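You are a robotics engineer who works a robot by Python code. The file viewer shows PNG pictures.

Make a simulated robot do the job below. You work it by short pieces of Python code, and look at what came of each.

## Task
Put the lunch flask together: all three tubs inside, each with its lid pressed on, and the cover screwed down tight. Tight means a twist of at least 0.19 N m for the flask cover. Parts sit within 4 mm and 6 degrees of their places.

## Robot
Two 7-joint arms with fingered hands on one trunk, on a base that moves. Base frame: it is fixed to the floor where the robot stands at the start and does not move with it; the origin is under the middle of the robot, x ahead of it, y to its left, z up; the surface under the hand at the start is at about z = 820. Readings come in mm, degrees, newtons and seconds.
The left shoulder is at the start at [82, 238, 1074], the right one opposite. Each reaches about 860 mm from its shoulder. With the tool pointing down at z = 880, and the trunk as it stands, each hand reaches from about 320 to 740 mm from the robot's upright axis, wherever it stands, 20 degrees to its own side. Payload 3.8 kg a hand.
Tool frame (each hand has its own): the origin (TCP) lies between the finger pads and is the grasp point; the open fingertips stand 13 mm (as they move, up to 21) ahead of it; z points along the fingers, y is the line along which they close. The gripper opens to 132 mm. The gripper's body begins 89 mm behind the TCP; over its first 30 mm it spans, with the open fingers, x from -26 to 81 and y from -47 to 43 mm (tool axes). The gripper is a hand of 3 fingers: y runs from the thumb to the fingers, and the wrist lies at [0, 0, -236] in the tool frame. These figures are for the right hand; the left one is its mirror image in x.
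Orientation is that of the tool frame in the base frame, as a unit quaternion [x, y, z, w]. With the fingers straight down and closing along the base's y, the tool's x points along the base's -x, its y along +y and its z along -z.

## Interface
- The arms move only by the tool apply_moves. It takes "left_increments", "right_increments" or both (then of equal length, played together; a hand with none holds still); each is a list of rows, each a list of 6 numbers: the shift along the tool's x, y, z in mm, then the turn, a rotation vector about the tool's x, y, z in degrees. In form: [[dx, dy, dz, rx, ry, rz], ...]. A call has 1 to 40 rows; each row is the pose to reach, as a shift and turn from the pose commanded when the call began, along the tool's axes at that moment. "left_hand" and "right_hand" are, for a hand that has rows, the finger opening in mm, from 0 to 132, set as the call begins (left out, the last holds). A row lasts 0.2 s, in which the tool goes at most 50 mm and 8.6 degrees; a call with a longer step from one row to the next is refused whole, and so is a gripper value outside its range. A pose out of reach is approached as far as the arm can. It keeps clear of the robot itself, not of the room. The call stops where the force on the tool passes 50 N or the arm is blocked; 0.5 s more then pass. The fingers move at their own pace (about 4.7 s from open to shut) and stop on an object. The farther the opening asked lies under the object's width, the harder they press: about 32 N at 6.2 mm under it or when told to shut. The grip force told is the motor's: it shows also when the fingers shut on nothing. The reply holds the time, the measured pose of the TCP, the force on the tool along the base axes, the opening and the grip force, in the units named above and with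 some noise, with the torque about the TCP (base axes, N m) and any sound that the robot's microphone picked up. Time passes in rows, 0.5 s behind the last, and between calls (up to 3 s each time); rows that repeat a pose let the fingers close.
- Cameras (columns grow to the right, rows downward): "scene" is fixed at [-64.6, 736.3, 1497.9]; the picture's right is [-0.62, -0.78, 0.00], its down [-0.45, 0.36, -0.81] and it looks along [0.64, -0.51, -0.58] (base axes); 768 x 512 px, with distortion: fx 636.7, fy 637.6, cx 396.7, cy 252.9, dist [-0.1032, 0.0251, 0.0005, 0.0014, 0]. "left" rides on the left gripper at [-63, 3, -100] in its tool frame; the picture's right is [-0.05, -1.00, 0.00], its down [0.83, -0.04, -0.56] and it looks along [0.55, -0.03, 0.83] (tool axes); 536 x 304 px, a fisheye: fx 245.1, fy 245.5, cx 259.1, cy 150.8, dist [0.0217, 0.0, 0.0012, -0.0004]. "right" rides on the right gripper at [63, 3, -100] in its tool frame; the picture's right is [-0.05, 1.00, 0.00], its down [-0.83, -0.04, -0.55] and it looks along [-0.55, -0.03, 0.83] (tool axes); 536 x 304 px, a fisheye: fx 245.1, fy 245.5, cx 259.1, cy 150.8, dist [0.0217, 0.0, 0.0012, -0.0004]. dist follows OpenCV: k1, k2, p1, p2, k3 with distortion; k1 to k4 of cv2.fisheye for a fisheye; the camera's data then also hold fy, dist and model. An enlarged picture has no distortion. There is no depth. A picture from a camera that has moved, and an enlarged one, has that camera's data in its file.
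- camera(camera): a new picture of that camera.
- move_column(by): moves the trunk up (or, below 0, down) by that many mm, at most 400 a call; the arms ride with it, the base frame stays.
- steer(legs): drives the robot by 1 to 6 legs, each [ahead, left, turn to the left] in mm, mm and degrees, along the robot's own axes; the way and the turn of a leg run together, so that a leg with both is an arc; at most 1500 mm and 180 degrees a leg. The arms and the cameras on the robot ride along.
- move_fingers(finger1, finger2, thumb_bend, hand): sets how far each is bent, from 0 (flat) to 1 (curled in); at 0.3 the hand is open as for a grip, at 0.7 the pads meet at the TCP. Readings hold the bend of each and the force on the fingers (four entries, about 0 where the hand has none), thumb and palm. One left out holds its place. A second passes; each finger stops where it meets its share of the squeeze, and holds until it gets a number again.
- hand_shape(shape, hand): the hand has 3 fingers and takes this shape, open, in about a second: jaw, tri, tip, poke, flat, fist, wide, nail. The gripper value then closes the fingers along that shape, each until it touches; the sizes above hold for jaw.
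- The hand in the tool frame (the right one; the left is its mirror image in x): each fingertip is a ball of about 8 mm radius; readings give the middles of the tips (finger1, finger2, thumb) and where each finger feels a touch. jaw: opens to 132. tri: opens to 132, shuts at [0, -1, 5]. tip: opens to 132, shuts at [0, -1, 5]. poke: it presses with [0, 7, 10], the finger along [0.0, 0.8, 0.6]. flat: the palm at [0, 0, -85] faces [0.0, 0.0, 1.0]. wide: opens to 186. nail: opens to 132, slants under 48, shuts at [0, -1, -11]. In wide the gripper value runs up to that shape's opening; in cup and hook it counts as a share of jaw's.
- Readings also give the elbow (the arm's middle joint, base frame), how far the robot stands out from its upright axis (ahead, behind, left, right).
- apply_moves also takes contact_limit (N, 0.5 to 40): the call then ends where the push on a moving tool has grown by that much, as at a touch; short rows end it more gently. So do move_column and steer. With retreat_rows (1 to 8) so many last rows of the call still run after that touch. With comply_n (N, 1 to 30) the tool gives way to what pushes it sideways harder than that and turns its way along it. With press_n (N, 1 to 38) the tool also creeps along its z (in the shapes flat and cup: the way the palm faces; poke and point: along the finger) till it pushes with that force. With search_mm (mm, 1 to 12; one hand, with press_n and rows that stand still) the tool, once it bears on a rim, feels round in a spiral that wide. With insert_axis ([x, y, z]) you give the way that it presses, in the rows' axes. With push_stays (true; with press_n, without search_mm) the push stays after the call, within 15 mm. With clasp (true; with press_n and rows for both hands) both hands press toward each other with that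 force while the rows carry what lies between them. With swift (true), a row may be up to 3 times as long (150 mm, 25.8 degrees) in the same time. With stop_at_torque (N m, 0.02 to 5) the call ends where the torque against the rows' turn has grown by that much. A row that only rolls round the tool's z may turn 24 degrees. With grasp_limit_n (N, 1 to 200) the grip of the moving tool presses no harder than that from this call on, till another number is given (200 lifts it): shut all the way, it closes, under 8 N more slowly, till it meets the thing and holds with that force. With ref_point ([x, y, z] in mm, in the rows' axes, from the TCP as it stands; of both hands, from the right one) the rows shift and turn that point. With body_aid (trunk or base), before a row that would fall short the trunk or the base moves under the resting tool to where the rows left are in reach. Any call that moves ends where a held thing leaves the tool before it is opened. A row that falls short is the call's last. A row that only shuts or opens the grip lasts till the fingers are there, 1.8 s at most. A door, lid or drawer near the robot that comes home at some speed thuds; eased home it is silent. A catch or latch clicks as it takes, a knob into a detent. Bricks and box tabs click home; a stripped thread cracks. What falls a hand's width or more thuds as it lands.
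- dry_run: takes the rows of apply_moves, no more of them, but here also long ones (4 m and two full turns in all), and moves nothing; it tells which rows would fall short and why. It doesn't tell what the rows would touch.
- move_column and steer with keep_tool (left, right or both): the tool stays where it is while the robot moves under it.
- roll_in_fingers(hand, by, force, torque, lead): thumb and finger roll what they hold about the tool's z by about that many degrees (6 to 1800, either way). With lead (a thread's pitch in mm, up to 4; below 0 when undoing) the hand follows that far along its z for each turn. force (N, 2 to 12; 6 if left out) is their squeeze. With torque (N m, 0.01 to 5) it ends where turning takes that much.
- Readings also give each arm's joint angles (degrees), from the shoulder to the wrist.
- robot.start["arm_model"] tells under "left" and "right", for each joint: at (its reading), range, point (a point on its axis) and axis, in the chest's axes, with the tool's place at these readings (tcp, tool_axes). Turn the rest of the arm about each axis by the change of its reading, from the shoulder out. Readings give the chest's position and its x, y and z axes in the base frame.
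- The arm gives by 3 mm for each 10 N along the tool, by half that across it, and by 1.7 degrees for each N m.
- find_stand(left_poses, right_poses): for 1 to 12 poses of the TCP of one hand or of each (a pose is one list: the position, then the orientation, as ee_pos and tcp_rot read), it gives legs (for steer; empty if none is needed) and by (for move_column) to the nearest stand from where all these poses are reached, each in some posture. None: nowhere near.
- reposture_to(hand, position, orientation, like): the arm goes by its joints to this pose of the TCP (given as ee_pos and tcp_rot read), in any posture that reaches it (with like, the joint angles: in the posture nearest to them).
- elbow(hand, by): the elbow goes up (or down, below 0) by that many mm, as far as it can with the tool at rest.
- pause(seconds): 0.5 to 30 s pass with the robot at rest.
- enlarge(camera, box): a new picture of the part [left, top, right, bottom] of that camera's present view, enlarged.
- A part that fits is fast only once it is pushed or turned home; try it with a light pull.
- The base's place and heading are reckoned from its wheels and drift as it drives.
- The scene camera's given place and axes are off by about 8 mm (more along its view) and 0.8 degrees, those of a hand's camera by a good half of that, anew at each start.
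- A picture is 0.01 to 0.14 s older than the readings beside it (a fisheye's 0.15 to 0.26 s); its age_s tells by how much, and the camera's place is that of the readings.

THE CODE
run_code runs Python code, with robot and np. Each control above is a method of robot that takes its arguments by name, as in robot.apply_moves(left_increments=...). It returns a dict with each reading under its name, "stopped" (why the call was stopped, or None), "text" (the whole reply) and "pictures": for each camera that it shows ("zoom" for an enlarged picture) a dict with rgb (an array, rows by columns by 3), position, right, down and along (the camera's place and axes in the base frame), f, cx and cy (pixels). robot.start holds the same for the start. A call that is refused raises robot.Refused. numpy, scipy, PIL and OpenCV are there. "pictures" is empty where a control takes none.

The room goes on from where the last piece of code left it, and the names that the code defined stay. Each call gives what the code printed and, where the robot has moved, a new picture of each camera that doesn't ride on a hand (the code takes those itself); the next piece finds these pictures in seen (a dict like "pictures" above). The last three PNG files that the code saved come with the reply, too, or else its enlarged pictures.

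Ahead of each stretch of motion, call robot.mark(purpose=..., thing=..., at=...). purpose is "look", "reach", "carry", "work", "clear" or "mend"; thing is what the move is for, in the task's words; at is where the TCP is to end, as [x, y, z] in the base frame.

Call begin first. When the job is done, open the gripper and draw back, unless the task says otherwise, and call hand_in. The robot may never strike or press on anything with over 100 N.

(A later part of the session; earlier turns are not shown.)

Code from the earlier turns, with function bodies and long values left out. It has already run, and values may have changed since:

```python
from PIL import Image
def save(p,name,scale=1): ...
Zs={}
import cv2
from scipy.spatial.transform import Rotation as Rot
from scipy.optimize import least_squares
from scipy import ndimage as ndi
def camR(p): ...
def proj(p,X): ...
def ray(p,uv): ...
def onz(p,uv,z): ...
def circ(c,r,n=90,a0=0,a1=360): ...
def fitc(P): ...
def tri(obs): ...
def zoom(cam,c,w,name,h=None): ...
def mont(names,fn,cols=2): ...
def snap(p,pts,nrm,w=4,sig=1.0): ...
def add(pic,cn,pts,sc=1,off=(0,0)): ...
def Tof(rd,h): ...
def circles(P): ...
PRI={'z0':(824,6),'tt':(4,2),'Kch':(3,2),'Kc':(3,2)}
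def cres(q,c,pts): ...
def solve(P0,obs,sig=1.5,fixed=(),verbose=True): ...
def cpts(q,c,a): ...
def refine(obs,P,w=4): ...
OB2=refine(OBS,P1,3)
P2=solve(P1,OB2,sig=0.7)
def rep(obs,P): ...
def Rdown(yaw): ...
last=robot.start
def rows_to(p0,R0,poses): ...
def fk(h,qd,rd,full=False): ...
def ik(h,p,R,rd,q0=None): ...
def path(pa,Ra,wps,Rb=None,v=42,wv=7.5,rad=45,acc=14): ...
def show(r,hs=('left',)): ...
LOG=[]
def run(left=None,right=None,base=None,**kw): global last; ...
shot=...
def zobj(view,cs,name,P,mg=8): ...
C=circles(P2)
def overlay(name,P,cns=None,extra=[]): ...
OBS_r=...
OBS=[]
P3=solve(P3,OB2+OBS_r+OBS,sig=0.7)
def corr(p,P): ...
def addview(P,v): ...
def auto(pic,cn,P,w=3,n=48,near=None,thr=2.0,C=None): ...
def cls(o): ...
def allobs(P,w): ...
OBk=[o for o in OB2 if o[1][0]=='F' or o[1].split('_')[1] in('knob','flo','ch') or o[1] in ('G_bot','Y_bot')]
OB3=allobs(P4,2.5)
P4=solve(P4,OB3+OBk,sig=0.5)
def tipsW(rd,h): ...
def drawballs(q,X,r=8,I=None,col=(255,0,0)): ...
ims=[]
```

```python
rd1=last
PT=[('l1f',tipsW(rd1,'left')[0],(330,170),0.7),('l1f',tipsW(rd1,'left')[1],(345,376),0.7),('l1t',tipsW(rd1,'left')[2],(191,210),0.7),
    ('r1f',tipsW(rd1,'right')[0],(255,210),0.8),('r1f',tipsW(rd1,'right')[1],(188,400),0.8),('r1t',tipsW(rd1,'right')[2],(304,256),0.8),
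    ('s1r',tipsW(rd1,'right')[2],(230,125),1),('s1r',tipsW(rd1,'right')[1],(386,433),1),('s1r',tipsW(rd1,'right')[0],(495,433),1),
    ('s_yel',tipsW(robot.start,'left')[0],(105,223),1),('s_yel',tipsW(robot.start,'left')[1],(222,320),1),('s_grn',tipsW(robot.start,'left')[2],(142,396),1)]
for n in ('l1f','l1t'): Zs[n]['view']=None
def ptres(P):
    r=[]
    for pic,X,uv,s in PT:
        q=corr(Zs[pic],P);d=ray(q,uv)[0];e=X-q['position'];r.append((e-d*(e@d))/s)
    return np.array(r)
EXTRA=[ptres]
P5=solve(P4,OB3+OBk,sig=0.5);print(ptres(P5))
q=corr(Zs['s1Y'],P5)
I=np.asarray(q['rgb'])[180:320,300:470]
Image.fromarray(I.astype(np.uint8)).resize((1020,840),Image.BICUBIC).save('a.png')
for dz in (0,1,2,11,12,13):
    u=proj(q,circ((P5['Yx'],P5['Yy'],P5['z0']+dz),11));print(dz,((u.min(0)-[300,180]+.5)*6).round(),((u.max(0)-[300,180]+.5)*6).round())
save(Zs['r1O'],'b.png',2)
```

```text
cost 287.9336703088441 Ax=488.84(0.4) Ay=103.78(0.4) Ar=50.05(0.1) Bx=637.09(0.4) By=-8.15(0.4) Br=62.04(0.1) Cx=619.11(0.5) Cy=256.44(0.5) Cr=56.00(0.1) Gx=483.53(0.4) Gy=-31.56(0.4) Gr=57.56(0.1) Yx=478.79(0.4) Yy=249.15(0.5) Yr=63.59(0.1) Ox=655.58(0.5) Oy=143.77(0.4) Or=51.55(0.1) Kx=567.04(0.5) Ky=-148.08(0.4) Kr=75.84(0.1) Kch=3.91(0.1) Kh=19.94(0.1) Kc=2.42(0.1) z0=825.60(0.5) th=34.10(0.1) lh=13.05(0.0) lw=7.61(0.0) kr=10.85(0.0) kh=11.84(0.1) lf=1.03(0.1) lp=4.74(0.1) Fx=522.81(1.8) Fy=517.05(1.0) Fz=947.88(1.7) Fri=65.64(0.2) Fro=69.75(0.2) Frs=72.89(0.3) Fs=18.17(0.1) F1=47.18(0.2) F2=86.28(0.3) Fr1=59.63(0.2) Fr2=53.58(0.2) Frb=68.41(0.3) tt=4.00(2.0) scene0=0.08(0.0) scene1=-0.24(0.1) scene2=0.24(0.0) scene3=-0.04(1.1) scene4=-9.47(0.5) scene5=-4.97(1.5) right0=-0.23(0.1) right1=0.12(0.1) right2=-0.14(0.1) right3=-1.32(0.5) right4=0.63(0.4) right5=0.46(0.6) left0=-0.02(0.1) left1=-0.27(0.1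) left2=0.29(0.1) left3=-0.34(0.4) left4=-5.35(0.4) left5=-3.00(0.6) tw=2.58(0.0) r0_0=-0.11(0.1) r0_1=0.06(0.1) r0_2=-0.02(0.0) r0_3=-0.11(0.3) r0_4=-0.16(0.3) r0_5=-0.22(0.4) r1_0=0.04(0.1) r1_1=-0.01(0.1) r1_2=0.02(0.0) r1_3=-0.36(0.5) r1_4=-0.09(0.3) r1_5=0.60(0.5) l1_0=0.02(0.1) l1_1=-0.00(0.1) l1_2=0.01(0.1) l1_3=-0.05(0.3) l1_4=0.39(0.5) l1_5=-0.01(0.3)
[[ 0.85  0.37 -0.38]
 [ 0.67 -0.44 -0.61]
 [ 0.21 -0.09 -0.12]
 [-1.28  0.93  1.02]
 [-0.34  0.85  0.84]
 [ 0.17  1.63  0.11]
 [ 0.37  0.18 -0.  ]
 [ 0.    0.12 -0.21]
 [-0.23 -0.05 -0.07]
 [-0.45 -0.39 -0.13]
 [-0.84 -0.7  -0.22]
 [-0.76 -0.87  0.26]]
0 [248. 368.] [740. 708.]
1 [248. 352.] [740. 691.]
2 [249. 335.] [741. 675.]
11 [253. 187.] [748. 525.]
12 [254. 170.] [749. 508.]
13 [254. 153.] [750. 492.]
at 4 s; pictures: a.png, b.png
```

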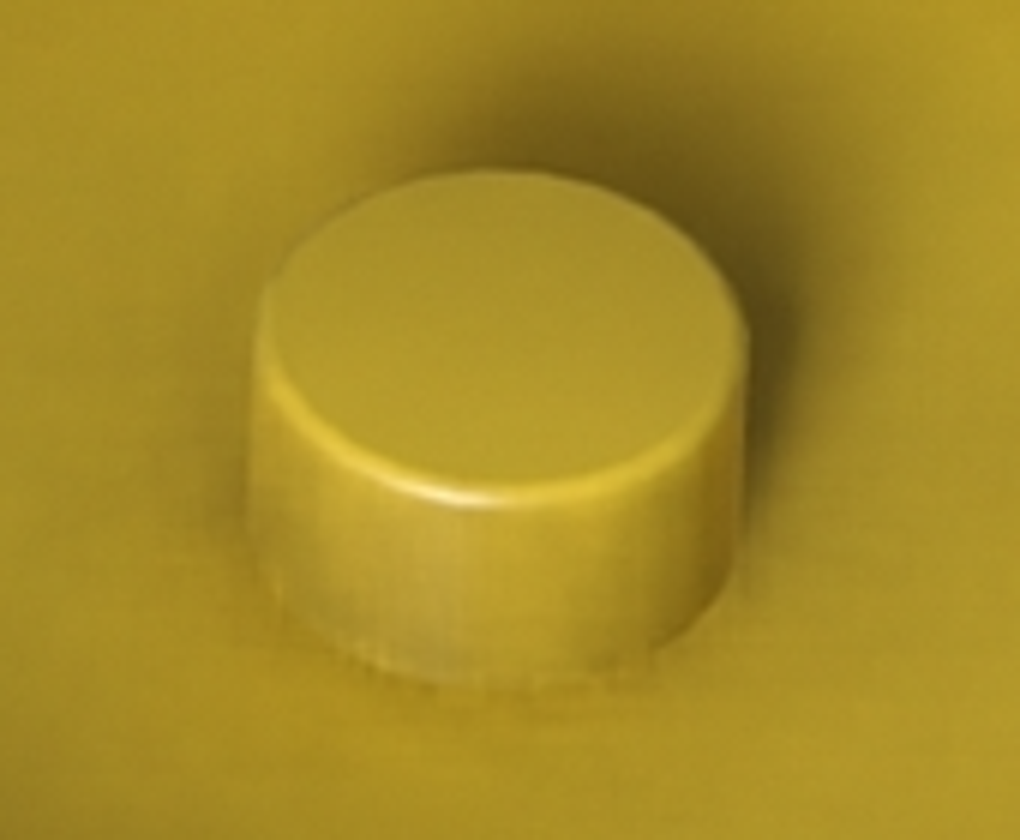

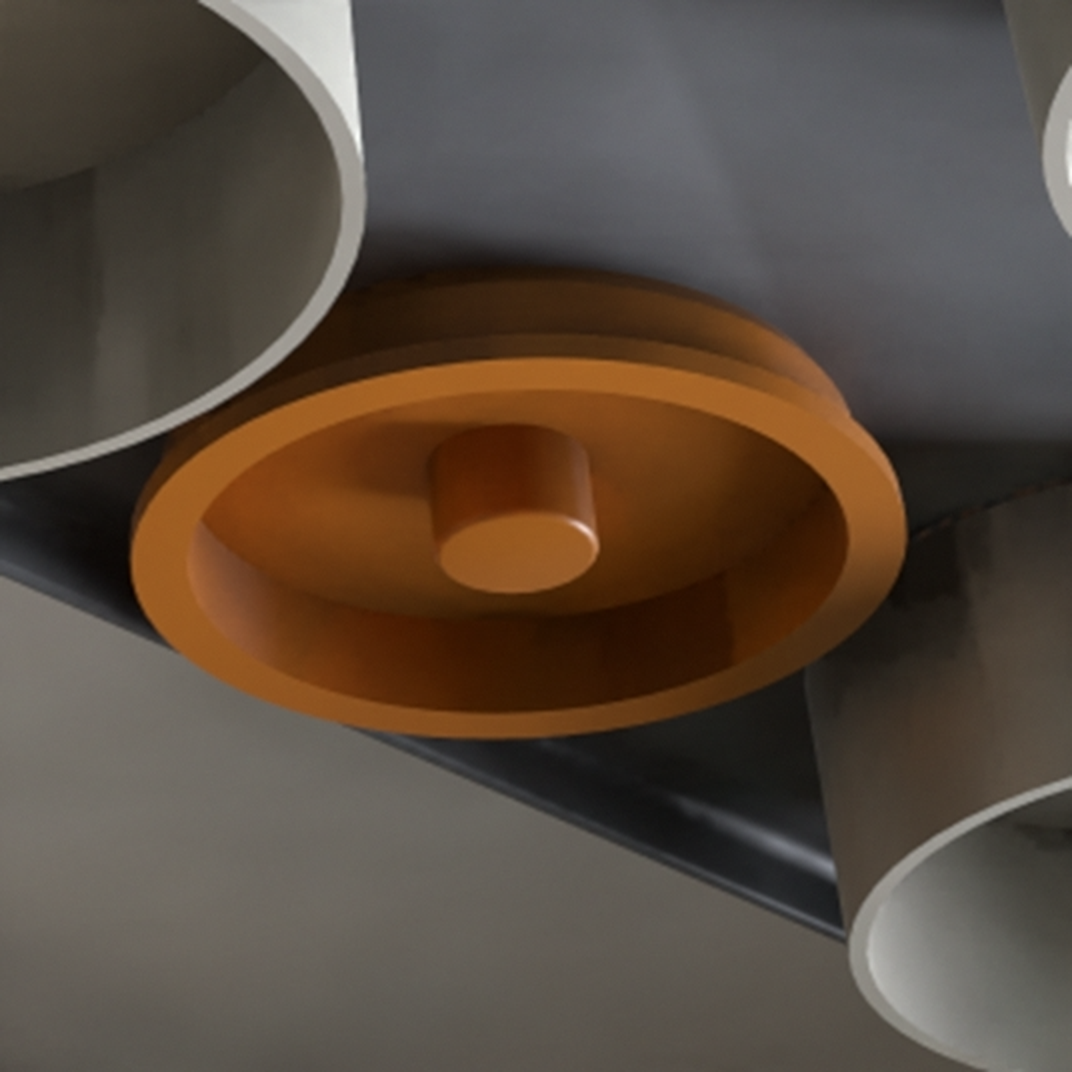

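```python
P=P5
tg=np.array([P['Ox'],P['Oy']-2.1,843.5])
robot.mark(purpose='reach',thing='lid of the small tub',at=[float(tg[0]),float(tg[1]),840.])
pl,Rl=Tof(last,'left')
run(left=path(pl,Rl,[tg+[0,0,40],tg],Rdown(0),v=24,acc=7),left_hand=28)
save(shot('left','l2'),'a.png',2)
```

```text
t 5.5 stopped: None
left pos [655.  141.7 843.3] yaw -0.0 tilt [0.   0.23] F [-0.2, -0.9, -0.8] T [-0.03, -0.02, 0.01] w 27.6 gf 0.0
   ff [0.0, 0.1, 0.1, 0.0, 0.0, 0.1] tips [[-12.1, 21.7, 5.0], [11.9, 21.4, 4.9], [0.5, -22.7, 3.9]] q [107.2, 40.3, -66.8, 55.4, -95.4, 92.6, -52.0]
    ["left joints allow a turn about the tool's z of: [120.0, -220.0]"]
at 6 s; pictures: scene, a.png
```

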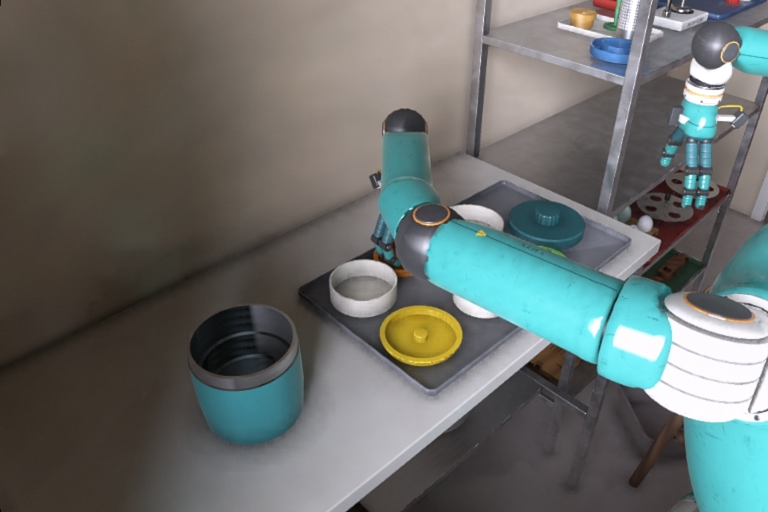

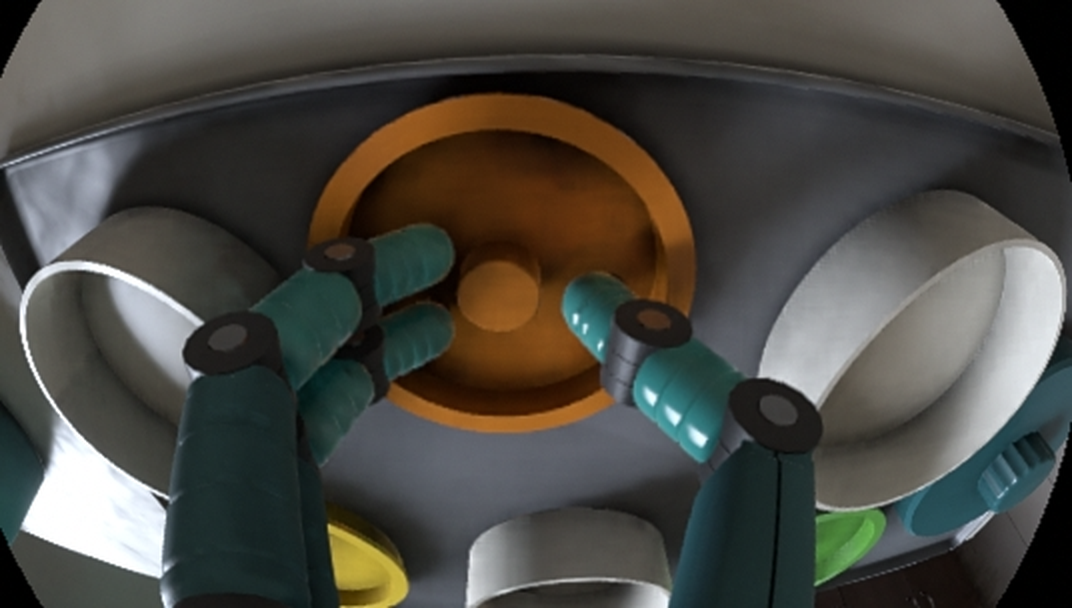

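```python
def still(h,n,**kw):
    global last
    last=robot.apply_moves(**{h+'_increments':[[0,0,0,0,0,0]]*n},**kw);LOG.append(last);show(last,[h]);return last
C=circles(P)
for o in 'OBC': zobj('l2',[C[o+'_top'],C[o+'_bot']],'l2'+o,P)
rd2=last
last=robot.apply_moves(left_increments=[[0,0,z,0,0,0] for z in (1.5,2.7,3.7,4.7,5.7)],contact_limit=2.5);show(last)
```

```text
t 6.7 stopped: stopped in row 3 (left hand): the force on the tool changed by as much as was asked; the commanded pose now lies on the row's line, as far along as the tool got
left pos [656.1 142.  841.7] yaw -0.0 tilt [0.   0.23] F [-0.1, 0.4, 0.5] T [0.0, 0.0, 0.0] w 27.7 gf 0.1
   ff [0.1, 0.1, 0.0, 0.0, 0.0, 0.0] tips [[-12.1, 21.7, 5.0], [11.9, 21.4, 4.9], [0.5, -22.7, 3.9]] q [107.1, 40.2, -66.8, 55.3, -95.5, 92.4, -52.0]
    ["left joints allow a turn about the tool's z of: [120.0, -220.0]", "stopped in row 3 (left hand): the force on the tool changed by as much as was asked; the commanded pose now lies on the row's line, as far along as the tool got"]
at 7 s; pictures: scene, 083_zoom.png, 084_zoom.png, 085_zoom.png
```

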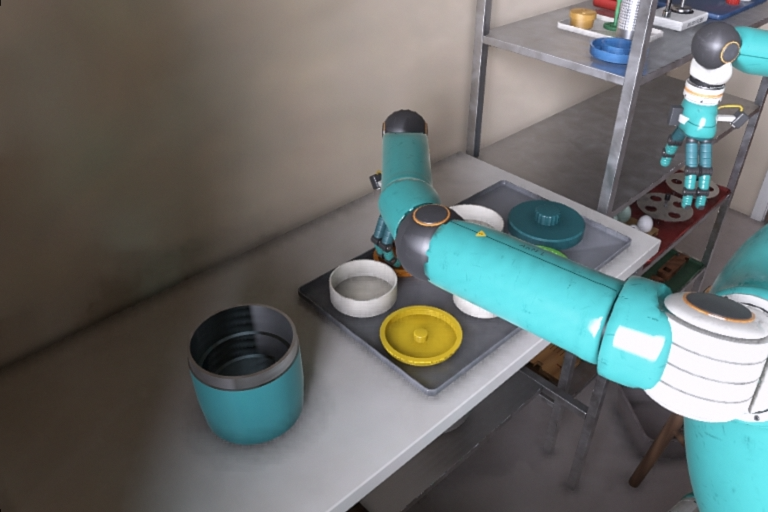

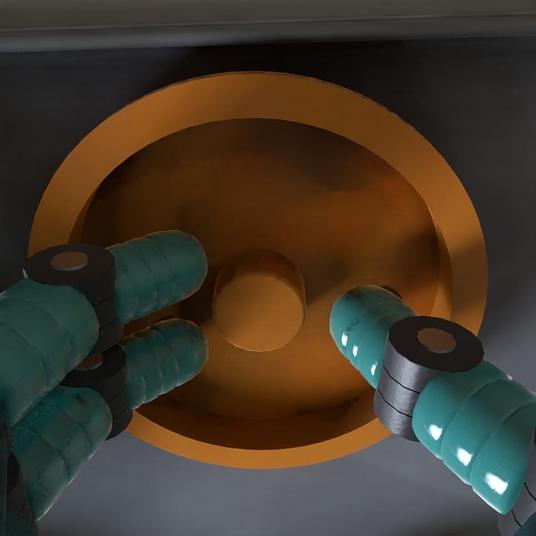

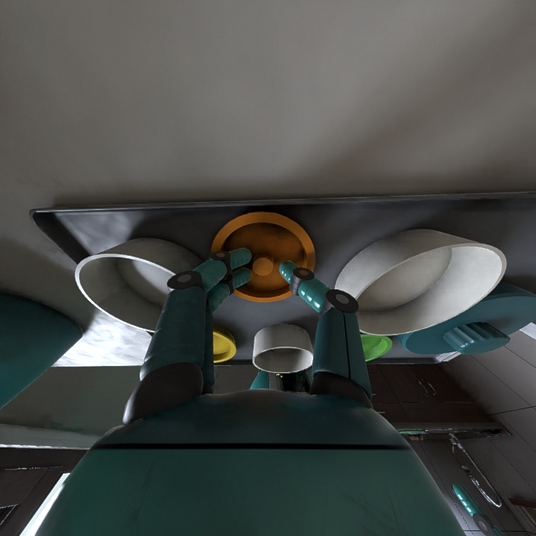

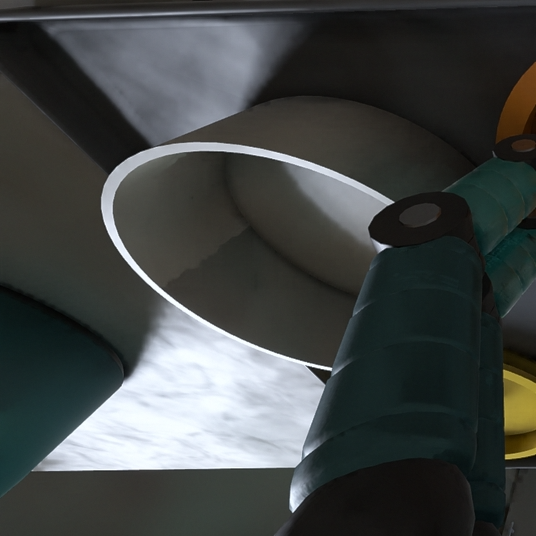

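```python
still('left',4,left_hand=0,press_n=3,grasp_limit_n=20)
save(shot('left','l3'),'a.png',2)
```

```text
t 8.9 stopped: None
left pos [656.4 142.  841.3] yaw -0.0 tilt [0.   0.23] F [-0.2, -0.2, 3.2] T [0.03, 0.02, 0.01] w 13.9 gf 20.1
   ff [8.6, 10.2, 0.1, 0.1, 18.5, 0.1] tips [[-12.1, 14.2, 5.1], [12.6, 14.2, 4.3], [-0.2, -14.2, 3.3]] q [107.1, 40.1, -66.9, 55.3, -95.5, 92.3, -52.0]
    ['left_mean force: [0.48, -0.08, 3.2]', 'left_touch: [[-7.5, 10.0, 4.7], [8.6, 11.1, 7.3], [-0.8, -9.1, 4.6]]', 'right_mean force: [0.1, 0.09, -0.17]', "left joints allow a turn about the tool's z of: [120.0, -220.0]"]
at 9 s; pictures: scene, a.png
```

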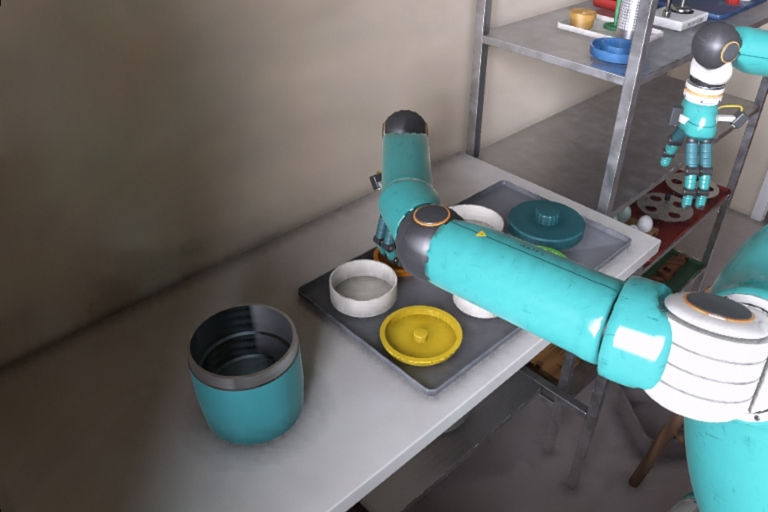

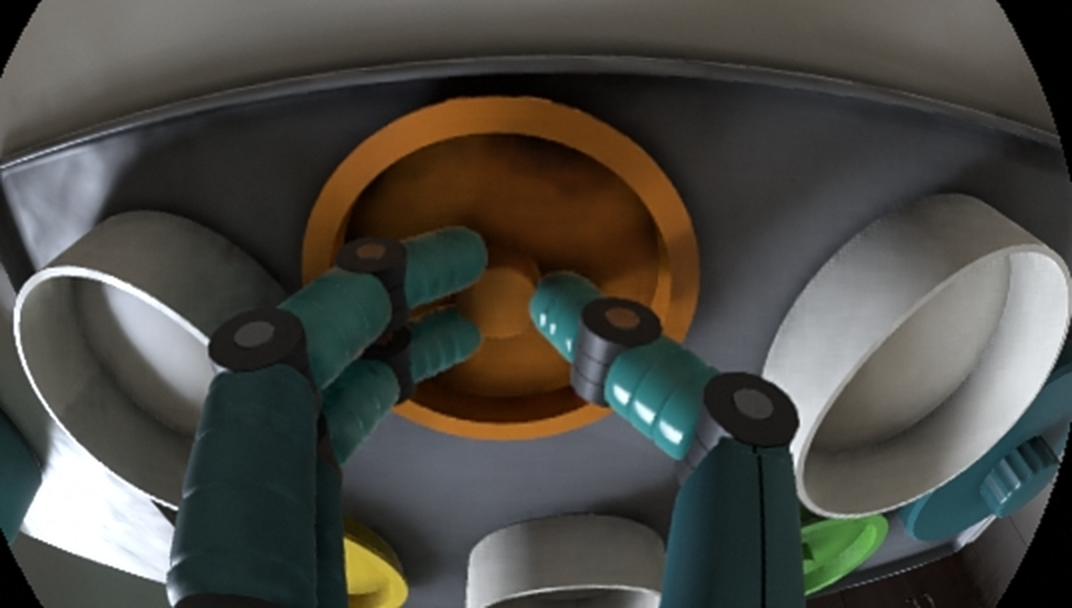

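```python
def ring(c,n,r,a):
    n=n/np.linalg.norm(n);e1=np.cross([0,1,0],n);e1/=np.linalg.norm(e1);e2=np.cross(n,e1)
    return c+r*(np.cos(a)[:,None]*e1+np.sin(a)[:,None]*e2)
def fitpose(views,x0,ws=(14,8,4,2.5),fixtilt=False,fixz=False,thr=1.5):
    # views: list of (corrected pic, [(r,dz,near)]) ; x=(cx,cy,cz,nx,ny)
    x=np.array(list(x0)+[0,0][:5-len(x0)],float)
    def uv(q,x,r,dz,a):
        n=np.array([x[3],x[4],1.]);n/=np.linalg.norm(n);u=proj(q,ring(x[:3]+dz*n,n,r,a));t=proj(q,ring(x[:3]+dz*n,n,r,a+1e-4))-u
        t/=np.linalg.norm(t,axis=1)[:,None];return u,np.c_[t[:,1],-t[:,0]]
    xi=x.copy()
    for w in ws:
        D=[]
        for q,cs in views:
            for r,dz,near in cs:
                a=np.linspace(0,2*np.pi,90,endpoint=False)
                if near:
                    a0=np.arctan2(q['position'][1]-x[1],q['position'][0]-x[0])+(np.pi if near<0 else 0);a=a0+np.radians(np.linspace(-abs(near),abs(near),40))
                u,nn=uv(q,x,r,dz,a);h,wd=q['rgb'].shape[:2];ok=(u[:,0]>w+1)&(u[:,0]<wd-w-2)&(u[:,1]>w+1)&(u[:,1]<h-w-2)
                if 'mask' in q: ok&=~q['mask'][np.clip(u[:,1].astype(int),0,h-1),np.clip(u[:,0].astype(int),0,wd-1)]
                if ok.sum()<2: continue
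                s,st=snap(q,u[ok],nn[ok],w);g=st>thr;D.append((q,r,dz,a[ok][g],s[g]))
        def f(x):
            o=[]
            for q,r,dz,a,s in D:
                u,nn=uv(q,x,r,dz,a);o.append(np.sum((s-u)*nn,1))
            return np.concatenate(o)
        free=[0,1]+([] if fixz else [2])+([] if fixtilt else [3,4])
        def ff(v):
            y=x.copy();y[free]=v;return f(y)
        for fs in (w/3,max(0.4,w/10)):
            x[free]=least_squares(ff,x[free],loss='cauchy',f_scale=fs,x_scale=np.array([1,1,1,.02,.02])[free]).x
    e=f(x);print('  fit c',x[:3],'tilt deg',np.degrees(x[3:]),'inl',int((abs(e)<0.8).sum()),'/',len(e))
    return x
def drawpose(q,x,cs,I=None,col=(255,0,0)):
    I=np.ascontiguousarray(np.asarray(q['rgb']).astype(np.uint8)).copy() if I is None else I
    x=np.r_[x,0,0][:5];n=np.array([x[3],x[4],1.]);n/=np.linalg.norm(n)
    for r,dz,_ in cs:
        for u in proj(q,ring(x[:3]+dz*n,n,r,np.linspace(0,2*np.pi,60))):
            if abs(u).max()<5000: cv2.circle(I,(int(round(u[0]*16)),int(round(u[1]*16))),14,col,-1,cv2.LINE_AA,4)
    return I
def fmask(q):
    I=ndi.gaussian_filter(np.asarray(q['rgb']).astype(float),(1,1,0));m=(I[...,1]>1.35*I[...,0]+3)&(I[...,2]>1.3*I[...,0]+3)
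    q['mask']=ndi.binary_dilation(ndi.binary_opening(m,iterations=2),iterations=8);return q
def lidcs(k): return [(P[k+'r'],0,None),(P[k+'r']-P['lw'],0,None)]
def heldlid(k,name,guess=(0.3,1.7,2.7),ws=(14,8,4,2.5)):
    p,R=Tof(last,'left');c=p+R@np.array(guess);shot('left',name)
    q=fmask(corr(zobj(name,[(c[0],c[1],c[2],P[k+'r']+4)],name+'z',P,mg=6),P))
    x=fitpose([(q,lidcs(k))],c,ws=ws);n=np.array([x[3],x[4],1.]);n/=np.linalg.norm(n)
    ct,nt=R.T@(x[:3]-p),R.T@n;print('  in tool',ct,np.degrees(nt[:2]));return x,ct,nt,q
x,ct,nt,q=heldlid('O','l3');I0=drawpose(q,x,lidcs('O'))
pl,Rl=Tof(last,'left')
tg=np.array([P['Ax'],P['Ay'],P['z0']+P['th']+13+9])-Rdown(0)@ct
robot.mark(purpose='carry',thing='lid of the small tub',at=[float(v) for v in tg])
run(left=path(pl,Rl,[[pl[0],pl[1],897],[tg[0]+15,tg[1]+3,897],tg],Rdown(0),v=36,acc=8,rad=[35,30]))
x,ct,nt,q=heldlid('O','l4',ct)
mont([I0,drawpose(q,x,lidcs('O'),I=overlay('l4z',P,['A_top','A_in']),col=(0,0,255))],'a.png')
shot('right','r4');zobj('r4',[C['A_bot'],(x[0],x[1],x[2]+10,52)],'r4z',P);
q2=corr(Zs['r4z'],P);Image.fromarray(drawpose(q2,x,lidcs('O')+[(46.8,-13,0)],I=overlay('r4z',P,['A_top']),col=(0,0,255))).resize((1072,1072),Image.LANCZOS).save('b.png')
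```

```text
fit c [655.44 144.38 838.59] tilt deg [0.04 0.03] inl 120 / 132
  in tool [0.96 2.37 2.72] [-0.04  0.26]
t 11.4 stopped: None
left pos [488.4 101.8 883.2] yaw -0.1 tilt [-0.23 -0.34] F [0.0, 0.2, -1.2] T [-0.02, 0.0, 0.03] w 13.8 gf 19.6
   ff [8.7, 8.7, 0.0, 0.1, 17.8, 0.0] tips [[-12.1, 14.2, 5.1], [12.6, 14.2, 4.3], [-0.2, -14.2, 3.3]] q [103.8, 54.1, -62.0, 104.5, -89.0, 97.4, -16.7]
    ['left_touch: [[-8.5, 9.7, 5.0], [7.4, 10.7, 5.5], [0.1, -9.3, 4.1]]', "left joints allow a turn about the tool's z of: [150.0, -190.0]"]
  fit c [489.26 104.99 881.31] tilt deg [0.14 0.69] inl 113 / 128
  in tool [-0.86  3.2   1.86] [0.09 0.34]
at 11 s; pictures: scene, a.png, b.png
```

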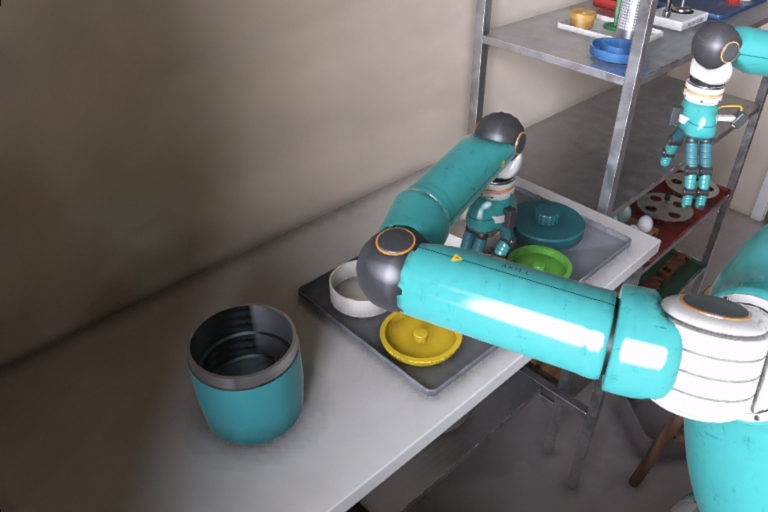

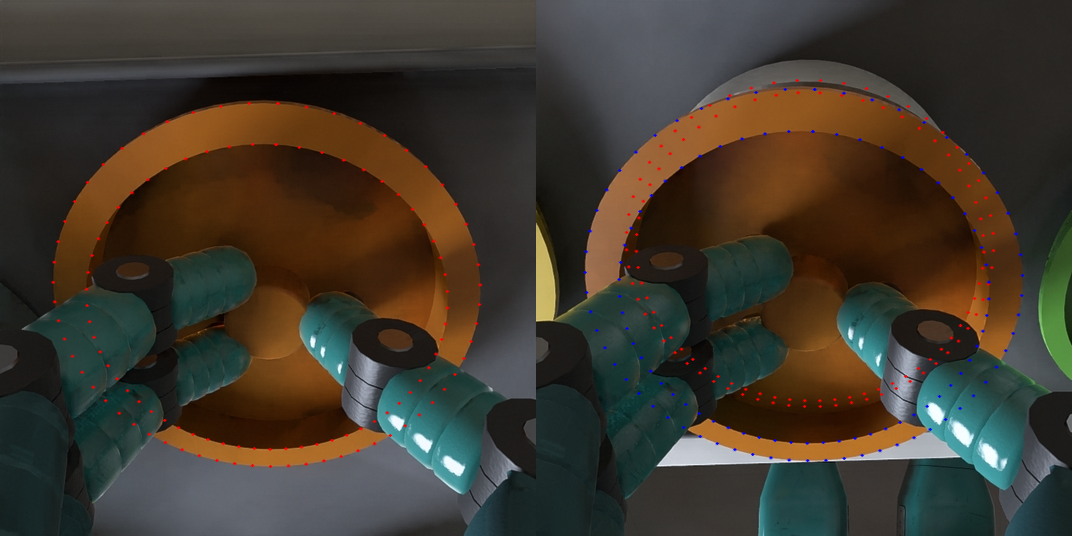

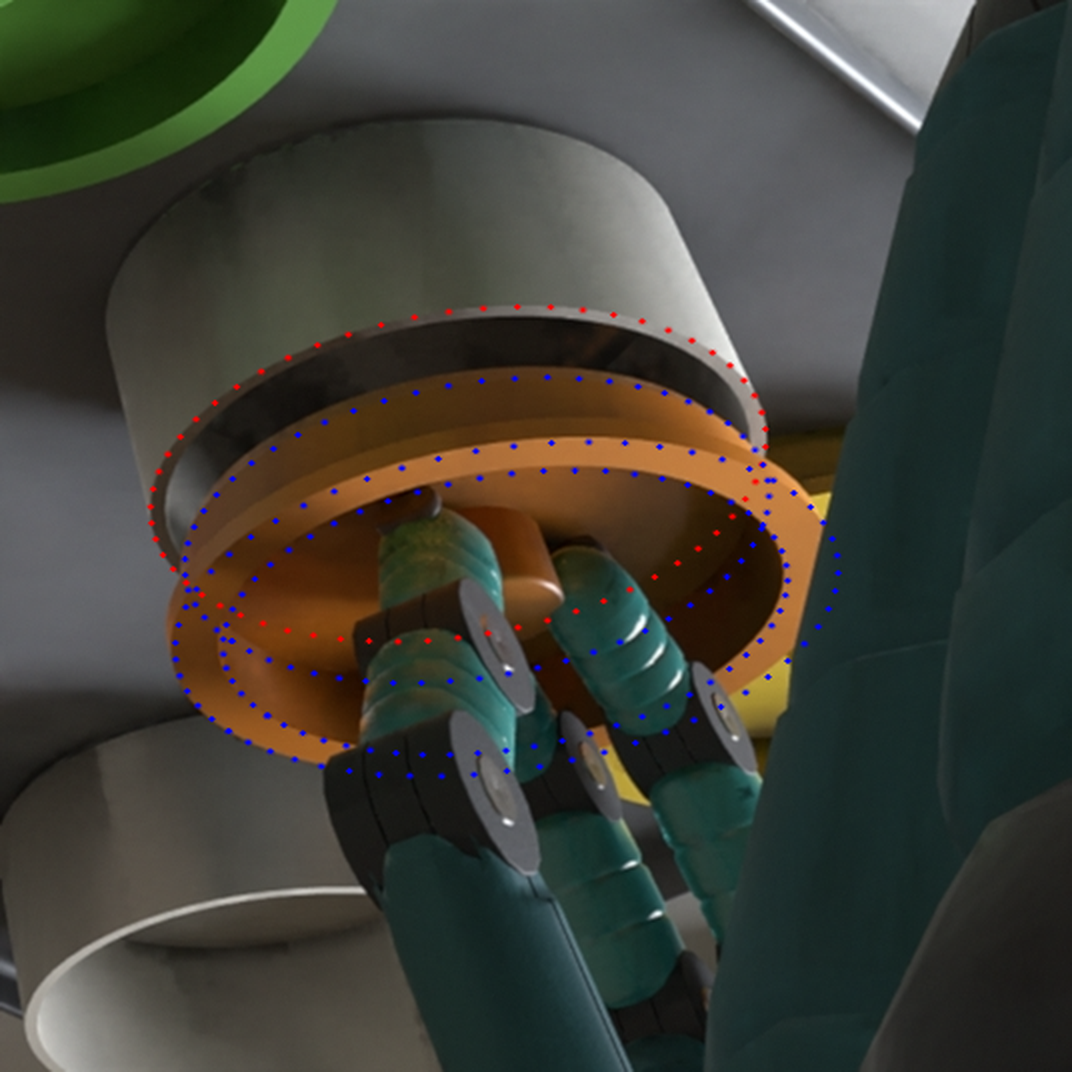

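```python
for n in ('r1','r4','l2','l3','l4'): print(n,Zs[n]['position'],np.array(Zs[n]['along'])*100)
print([ (r['right_ee_pos']) for r in LOG])
for n,r in (('l1',rd1),('l2',rd2),('l4',last)):
    p,R=Tof(r,'left');print(n,R.T@(Zs[n]['position']-p),(camR(Zs[n])@R)[2]*100)
xl=fitpose([(fmask(q2),lidcs('O'))],x[:3],ws=(6,4,2.5))
tubcs=lambda k:[(P[k+'r'],0,80),(P[k+'r']-P['tw'],0,80),(P[k+'r'],-P['th'],70)]
q2.pop('mask');xt=fitpose([(q2,tubcs('A'))],C['A_top'][:3],ws=(2.5,2),fixtilt=True,fixz=True)
ql=corr(Zs['l4z'],P)
xt2=fitpose([(ql,[(P['Ar'],-P['th'],40)])],C['A_top'][:3],ws=(5,3,2),fixtilt=True,fixz=True)
for o in 'GY':
    z=fmask(corr(zobj('l4',[C[o+'_knob']],'l4'+o,P,mg=45),P));fitpose([(z,lidcs(o))],C[o+'_top'][:3],ws=(8,4,2),fixtilt=True);print(np.array(C[o+'_top']))
```

```text
r1 [ 335.6 -295.5 1085.3] [ 37.75  40.06 -83.49]
r4 [ 335.6 -295.7 1085.3] [ 37.75  40.07 -83.48]
l2 [719.6 144.8 945. ] [-55.46  -2.68 -83.18]
l3 [718.8 142.8 941.2] [-55.4   -2.78 -83.2 ]
l4 [553.1 104.2 983.7] [-55.79  -3.47 -82.92]
[[376.6, -249.5, 983.2], [376.7, -249.6, 983.2], [376.5, -249.6, 983.2], [376.6, -249.6, 983.2]]
l1 [-62.7    1.62 -99.89] [55.7  -3.12 83.  ]
l2 [ -64.6     3.51 -101.69] [55.46 -3.01 83.16]
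l4 [ -64.29    1.93 -100.77] [55.45 -3.08 83.16]
  fit c [489.21 103.52 881.29] tilt deg [0.01 0.74] inl 129 / 136
  fit c [488.73 103.53 859.71] tilt deg [0. 0.] inl 110 / 118
  fit c [488.45 104.53 859.71] tilt deg [0. 0.] inl 40 / 40
  fit c [483.27 -30.72 839.38] tilt deg [0. 0.] inl 161 / 161
[483.53 -31.56 838.65  57.56]
  fit c [478.34 249.74 838.8 ] tilt deg [0. 0.] inl 138 / 139
[478.79 249.15 838.65  63.59]
at 11 s; pictures: 099_zoom.png, 100_zoom.png
```

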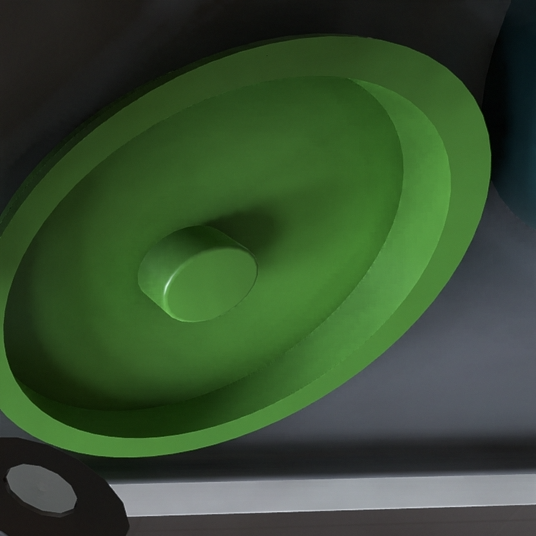

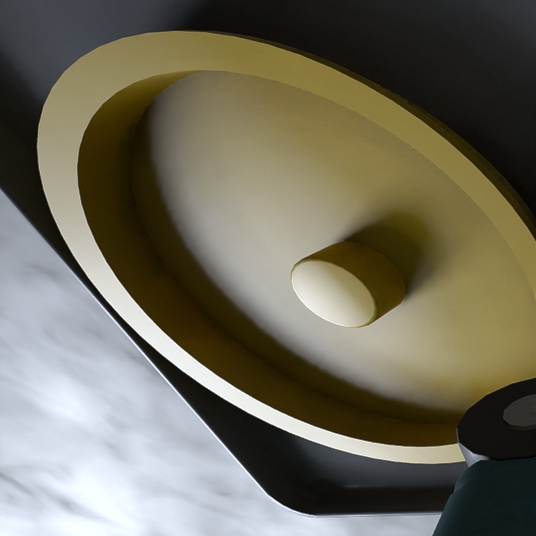

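```python
def level(nxy):  # rotation that takes normal (nx,ny,1) upright
    return Rot.from_rotvec([nxy[1],-nxy[0],0]).as_matrix()
pl,Rl=Tof(last,'left');Rn=level(np.radians([0.07,0.7]))@Rl
d=np.array([-0.65,-0.2,0])
robot.mark(purpose='carry',thing='lid of the small tub',at=[float(v) for v in pl+d-[0,0,18.5]])
run(left=[(pl+d-[0,0,z],Rn) for z in (3,6,8.5,10.5,12.5,14.5,16.5,18,19.5,21)],contact_limit=5)
def sideview(k,t,name,zg):
    shot('right',name);zobj(name,[C[t+'_bot'],(P[t+'x'],P[t+'y'],zg+10,P[k+'r'])],name+'z',P)
    q2=fmask(corr(Zs[name+'z'],P));xl=fitpose([(q2,lidcs(k))],[P[t+'x'],P[t+'y'],zg],ws=(8,6,4,2.5));return xl,q2
xl,q2=sideview('O','A','r5',last['left_ee_pos'][2]-2.5);save(q2,'a.png',2)
```

```text
t 14.0 stopped: stopped in row 10 (left hand): the force on the tool changed by as much as was asked; the commanded pose now lies on the row's line, as far along as the tool got
left pos [488.1  99.5 866.2] yaw -0.0 tilt [0.   0.11] F [0.4, -1.0, 1.0] T [0.07, 0.0, -0.03] w 13.9 gf 19.7
   ff [8.9, 10.1, 0.0, 0.0, 18.5, 0.1] tips [[-12.1, 14.2, 5.1], [12.6, 14.2, 4.3], [-0.2, -14.2, 3.3]] q [102.3, 53.5, -63.0, 105.1, -91.0, 96.3, -16.1]
    ['left_touch: [[-7.6, 9.6, 5.3], [7.3, 11.6, 6.8], [-0.6, -8.8, 3.7]]', "left joints allow a turn about the tool's z of: [150.0, -190.0]", "stopped in row 10 (left hand): the force on the tool changed by as much as was asked; the commanded pose now lies on the row's line, as far along as the tool got"]
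  fit c [487.56 102.68 864.25] tilt deg [0.05 0.09] inl 136 / 143
at 14 s; pictures: scene, a.png
```

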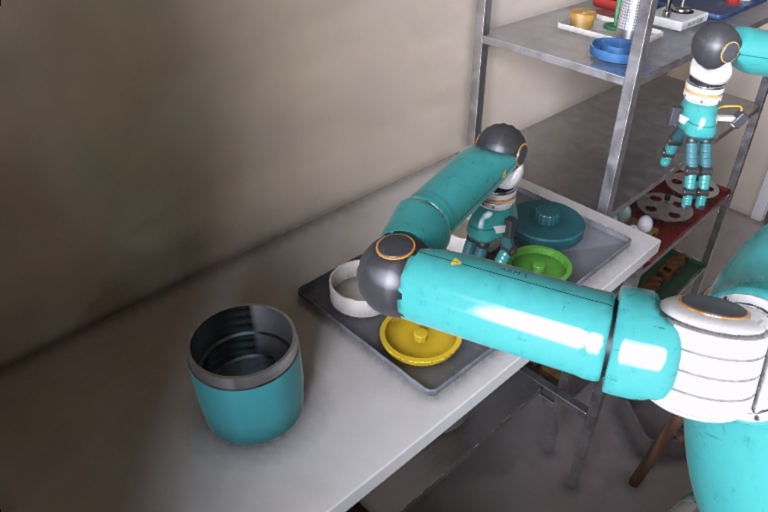

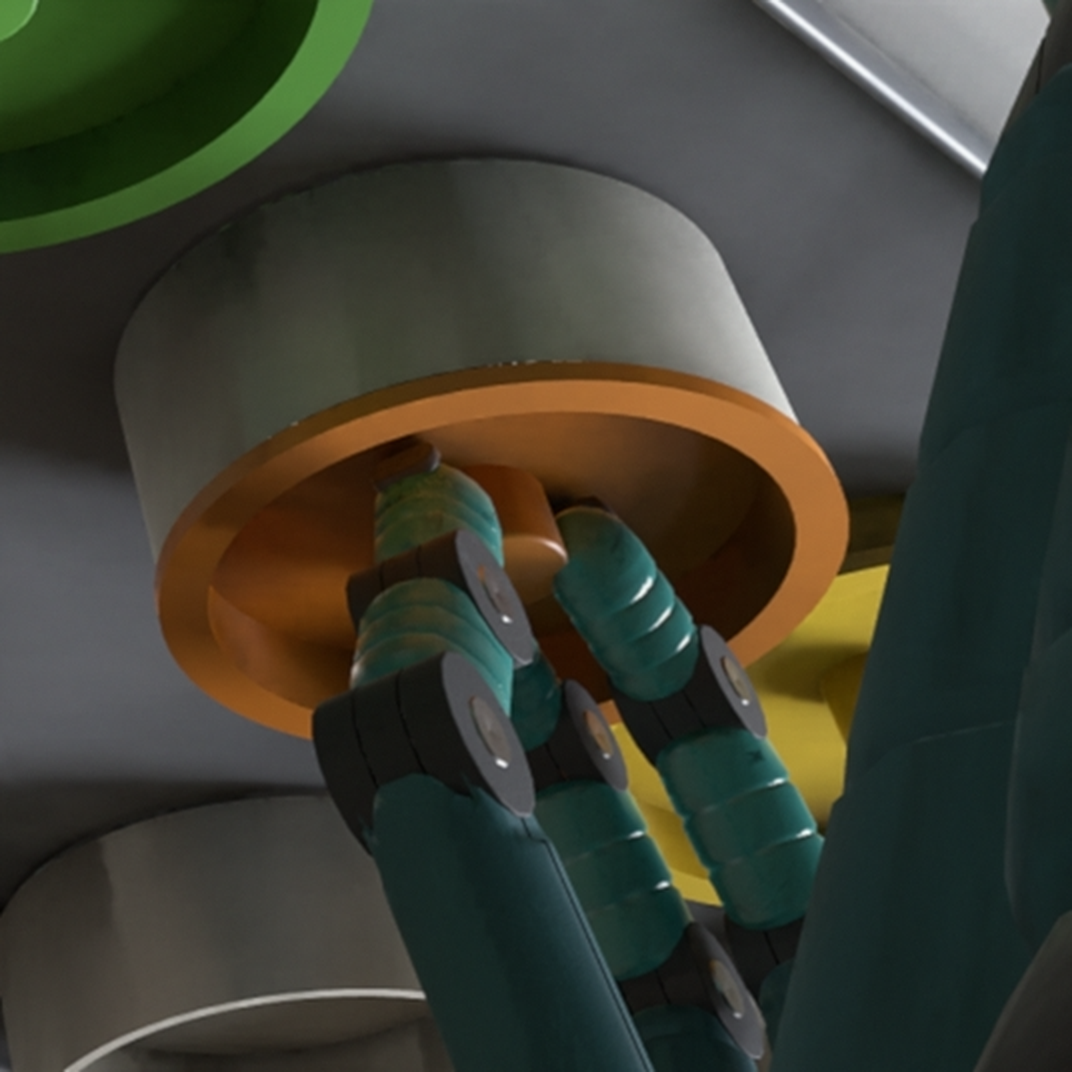

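```python
pl,Rl=Tof(last,'left')
robot.mark(purpose='work',thing='lid of the small tub',at=[float(v) for v in pl-[0,0,1.5]])
still('left',7,press_n=25)
xl,q2=sideview('O','A','r6',863);save(q2,'a.png',2)
```

```text
t 15.6 stopped: None
left pos [488.9 100.2 865.1] yaw -0.1 tilt [ 0.23 -0.11] F [-3.1, 1.5, 24.3] T [0.05, 0.17, 0.0] w 15.0 gf 19.9
   ff [13.1, 19.0, 0.0, 0.0, 29.1, 0.0] tips [[-12.1, 14.2, 4.1], [11.6, 13.3, 4.2], [-0.2, -14.2, 3.3]] q [102.0, 53.4, -63.0, 105.0, -91.5, 95.9, -16.4]
    ['left_mean force: [-1.88, 1.82, 19.39]', 'left_touch: [[-8.3, 10.8, 6.6], [9.8, 11.6, 9.1], [0.6, -11.2, 7.2]]', 'right_mean force: [0.04, 0.01, 0.11]', "left joints allow a turn about the tool's z of: [150.0, -190.0]", 'heard: snap']
  fit c [487.05 103.78 863.12] tilt deg [ 0.05 -0.18] inl 138 / 145
at 16 s; pictures: scene, a.png
```

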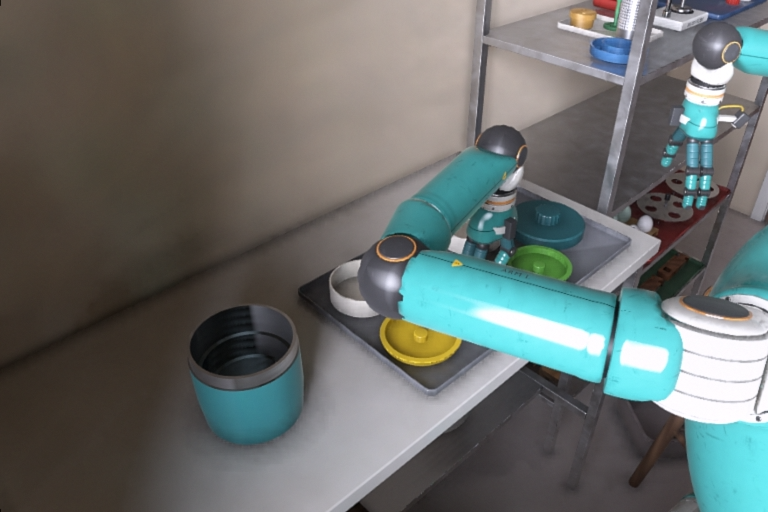

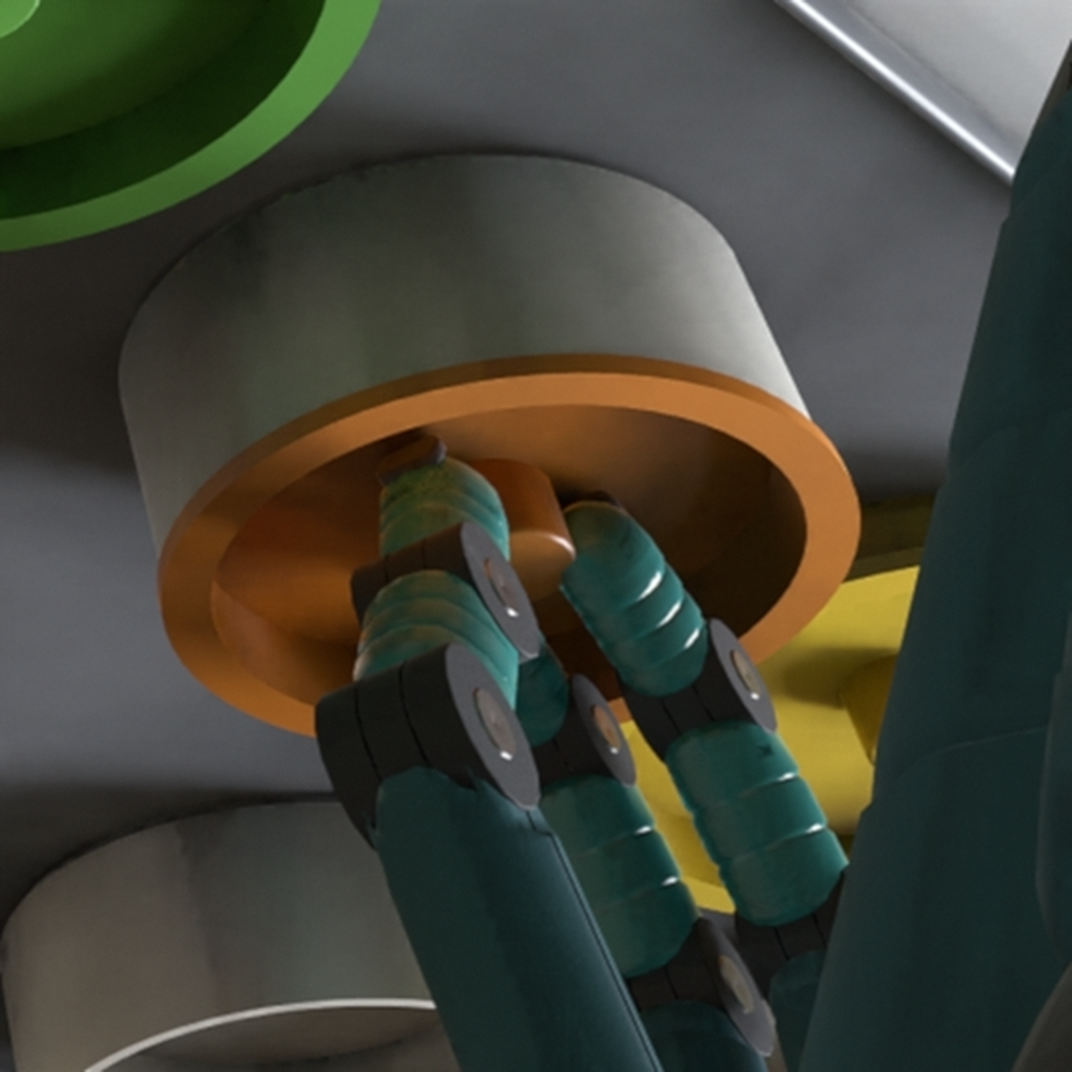

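```python
pl,Rl=Tof(last,'left')
robot.mark(purpose='work',thing='small tub with its lid',at=[float(v) for v in pl+[0,0,20]])
run(left=[(pl+[0,0,z],Rl) for z in (4,11,20)])
x,ct,nt,q=heldlid('O','l7',ct)
xl,q2=sideview('O','A','r7',x[2]);save(q2,'a.png',1.5)
```

```text
t 16.8 stopped: None
left pos [489.3 101.  872.4] yaw -0.0 tilt [0. 0.] F [0.0, -0.2, -0.4] T [0.0, -0.01, 0.01] w 14.5 gf 19.9
   ff [9.7, 9.5, 0.0, 0.1, 19.1, 0.1] tips [[-12.1, 14.2, 4.1], [12.5, 13.5, 4.8], [-0.2, -14.2, 3.3]] q [102.8, 53.6, -62.6, 104.9, -90.5, 96.8, -16.3]
    ['left_touch: [[-6.9, 10.3, 5.6], [8.2, 10.8, 4.1], [-1.0, -8.6, 3.9]]', "left joints allow a turn about the tool's z of: [150.0, -190.0]"]
  fit c [489.16 104.28 868.71] tilt deg [-0.35  0.58] inl 118 / 133
  in tool [0.14 3.28 3.69] [0.35 0.58]
  fit c [487.84 103.49 871.06] tilt deg [-0.21  0.43] inl 136 / 146
at 17 s; pictures: scene, a.png
```

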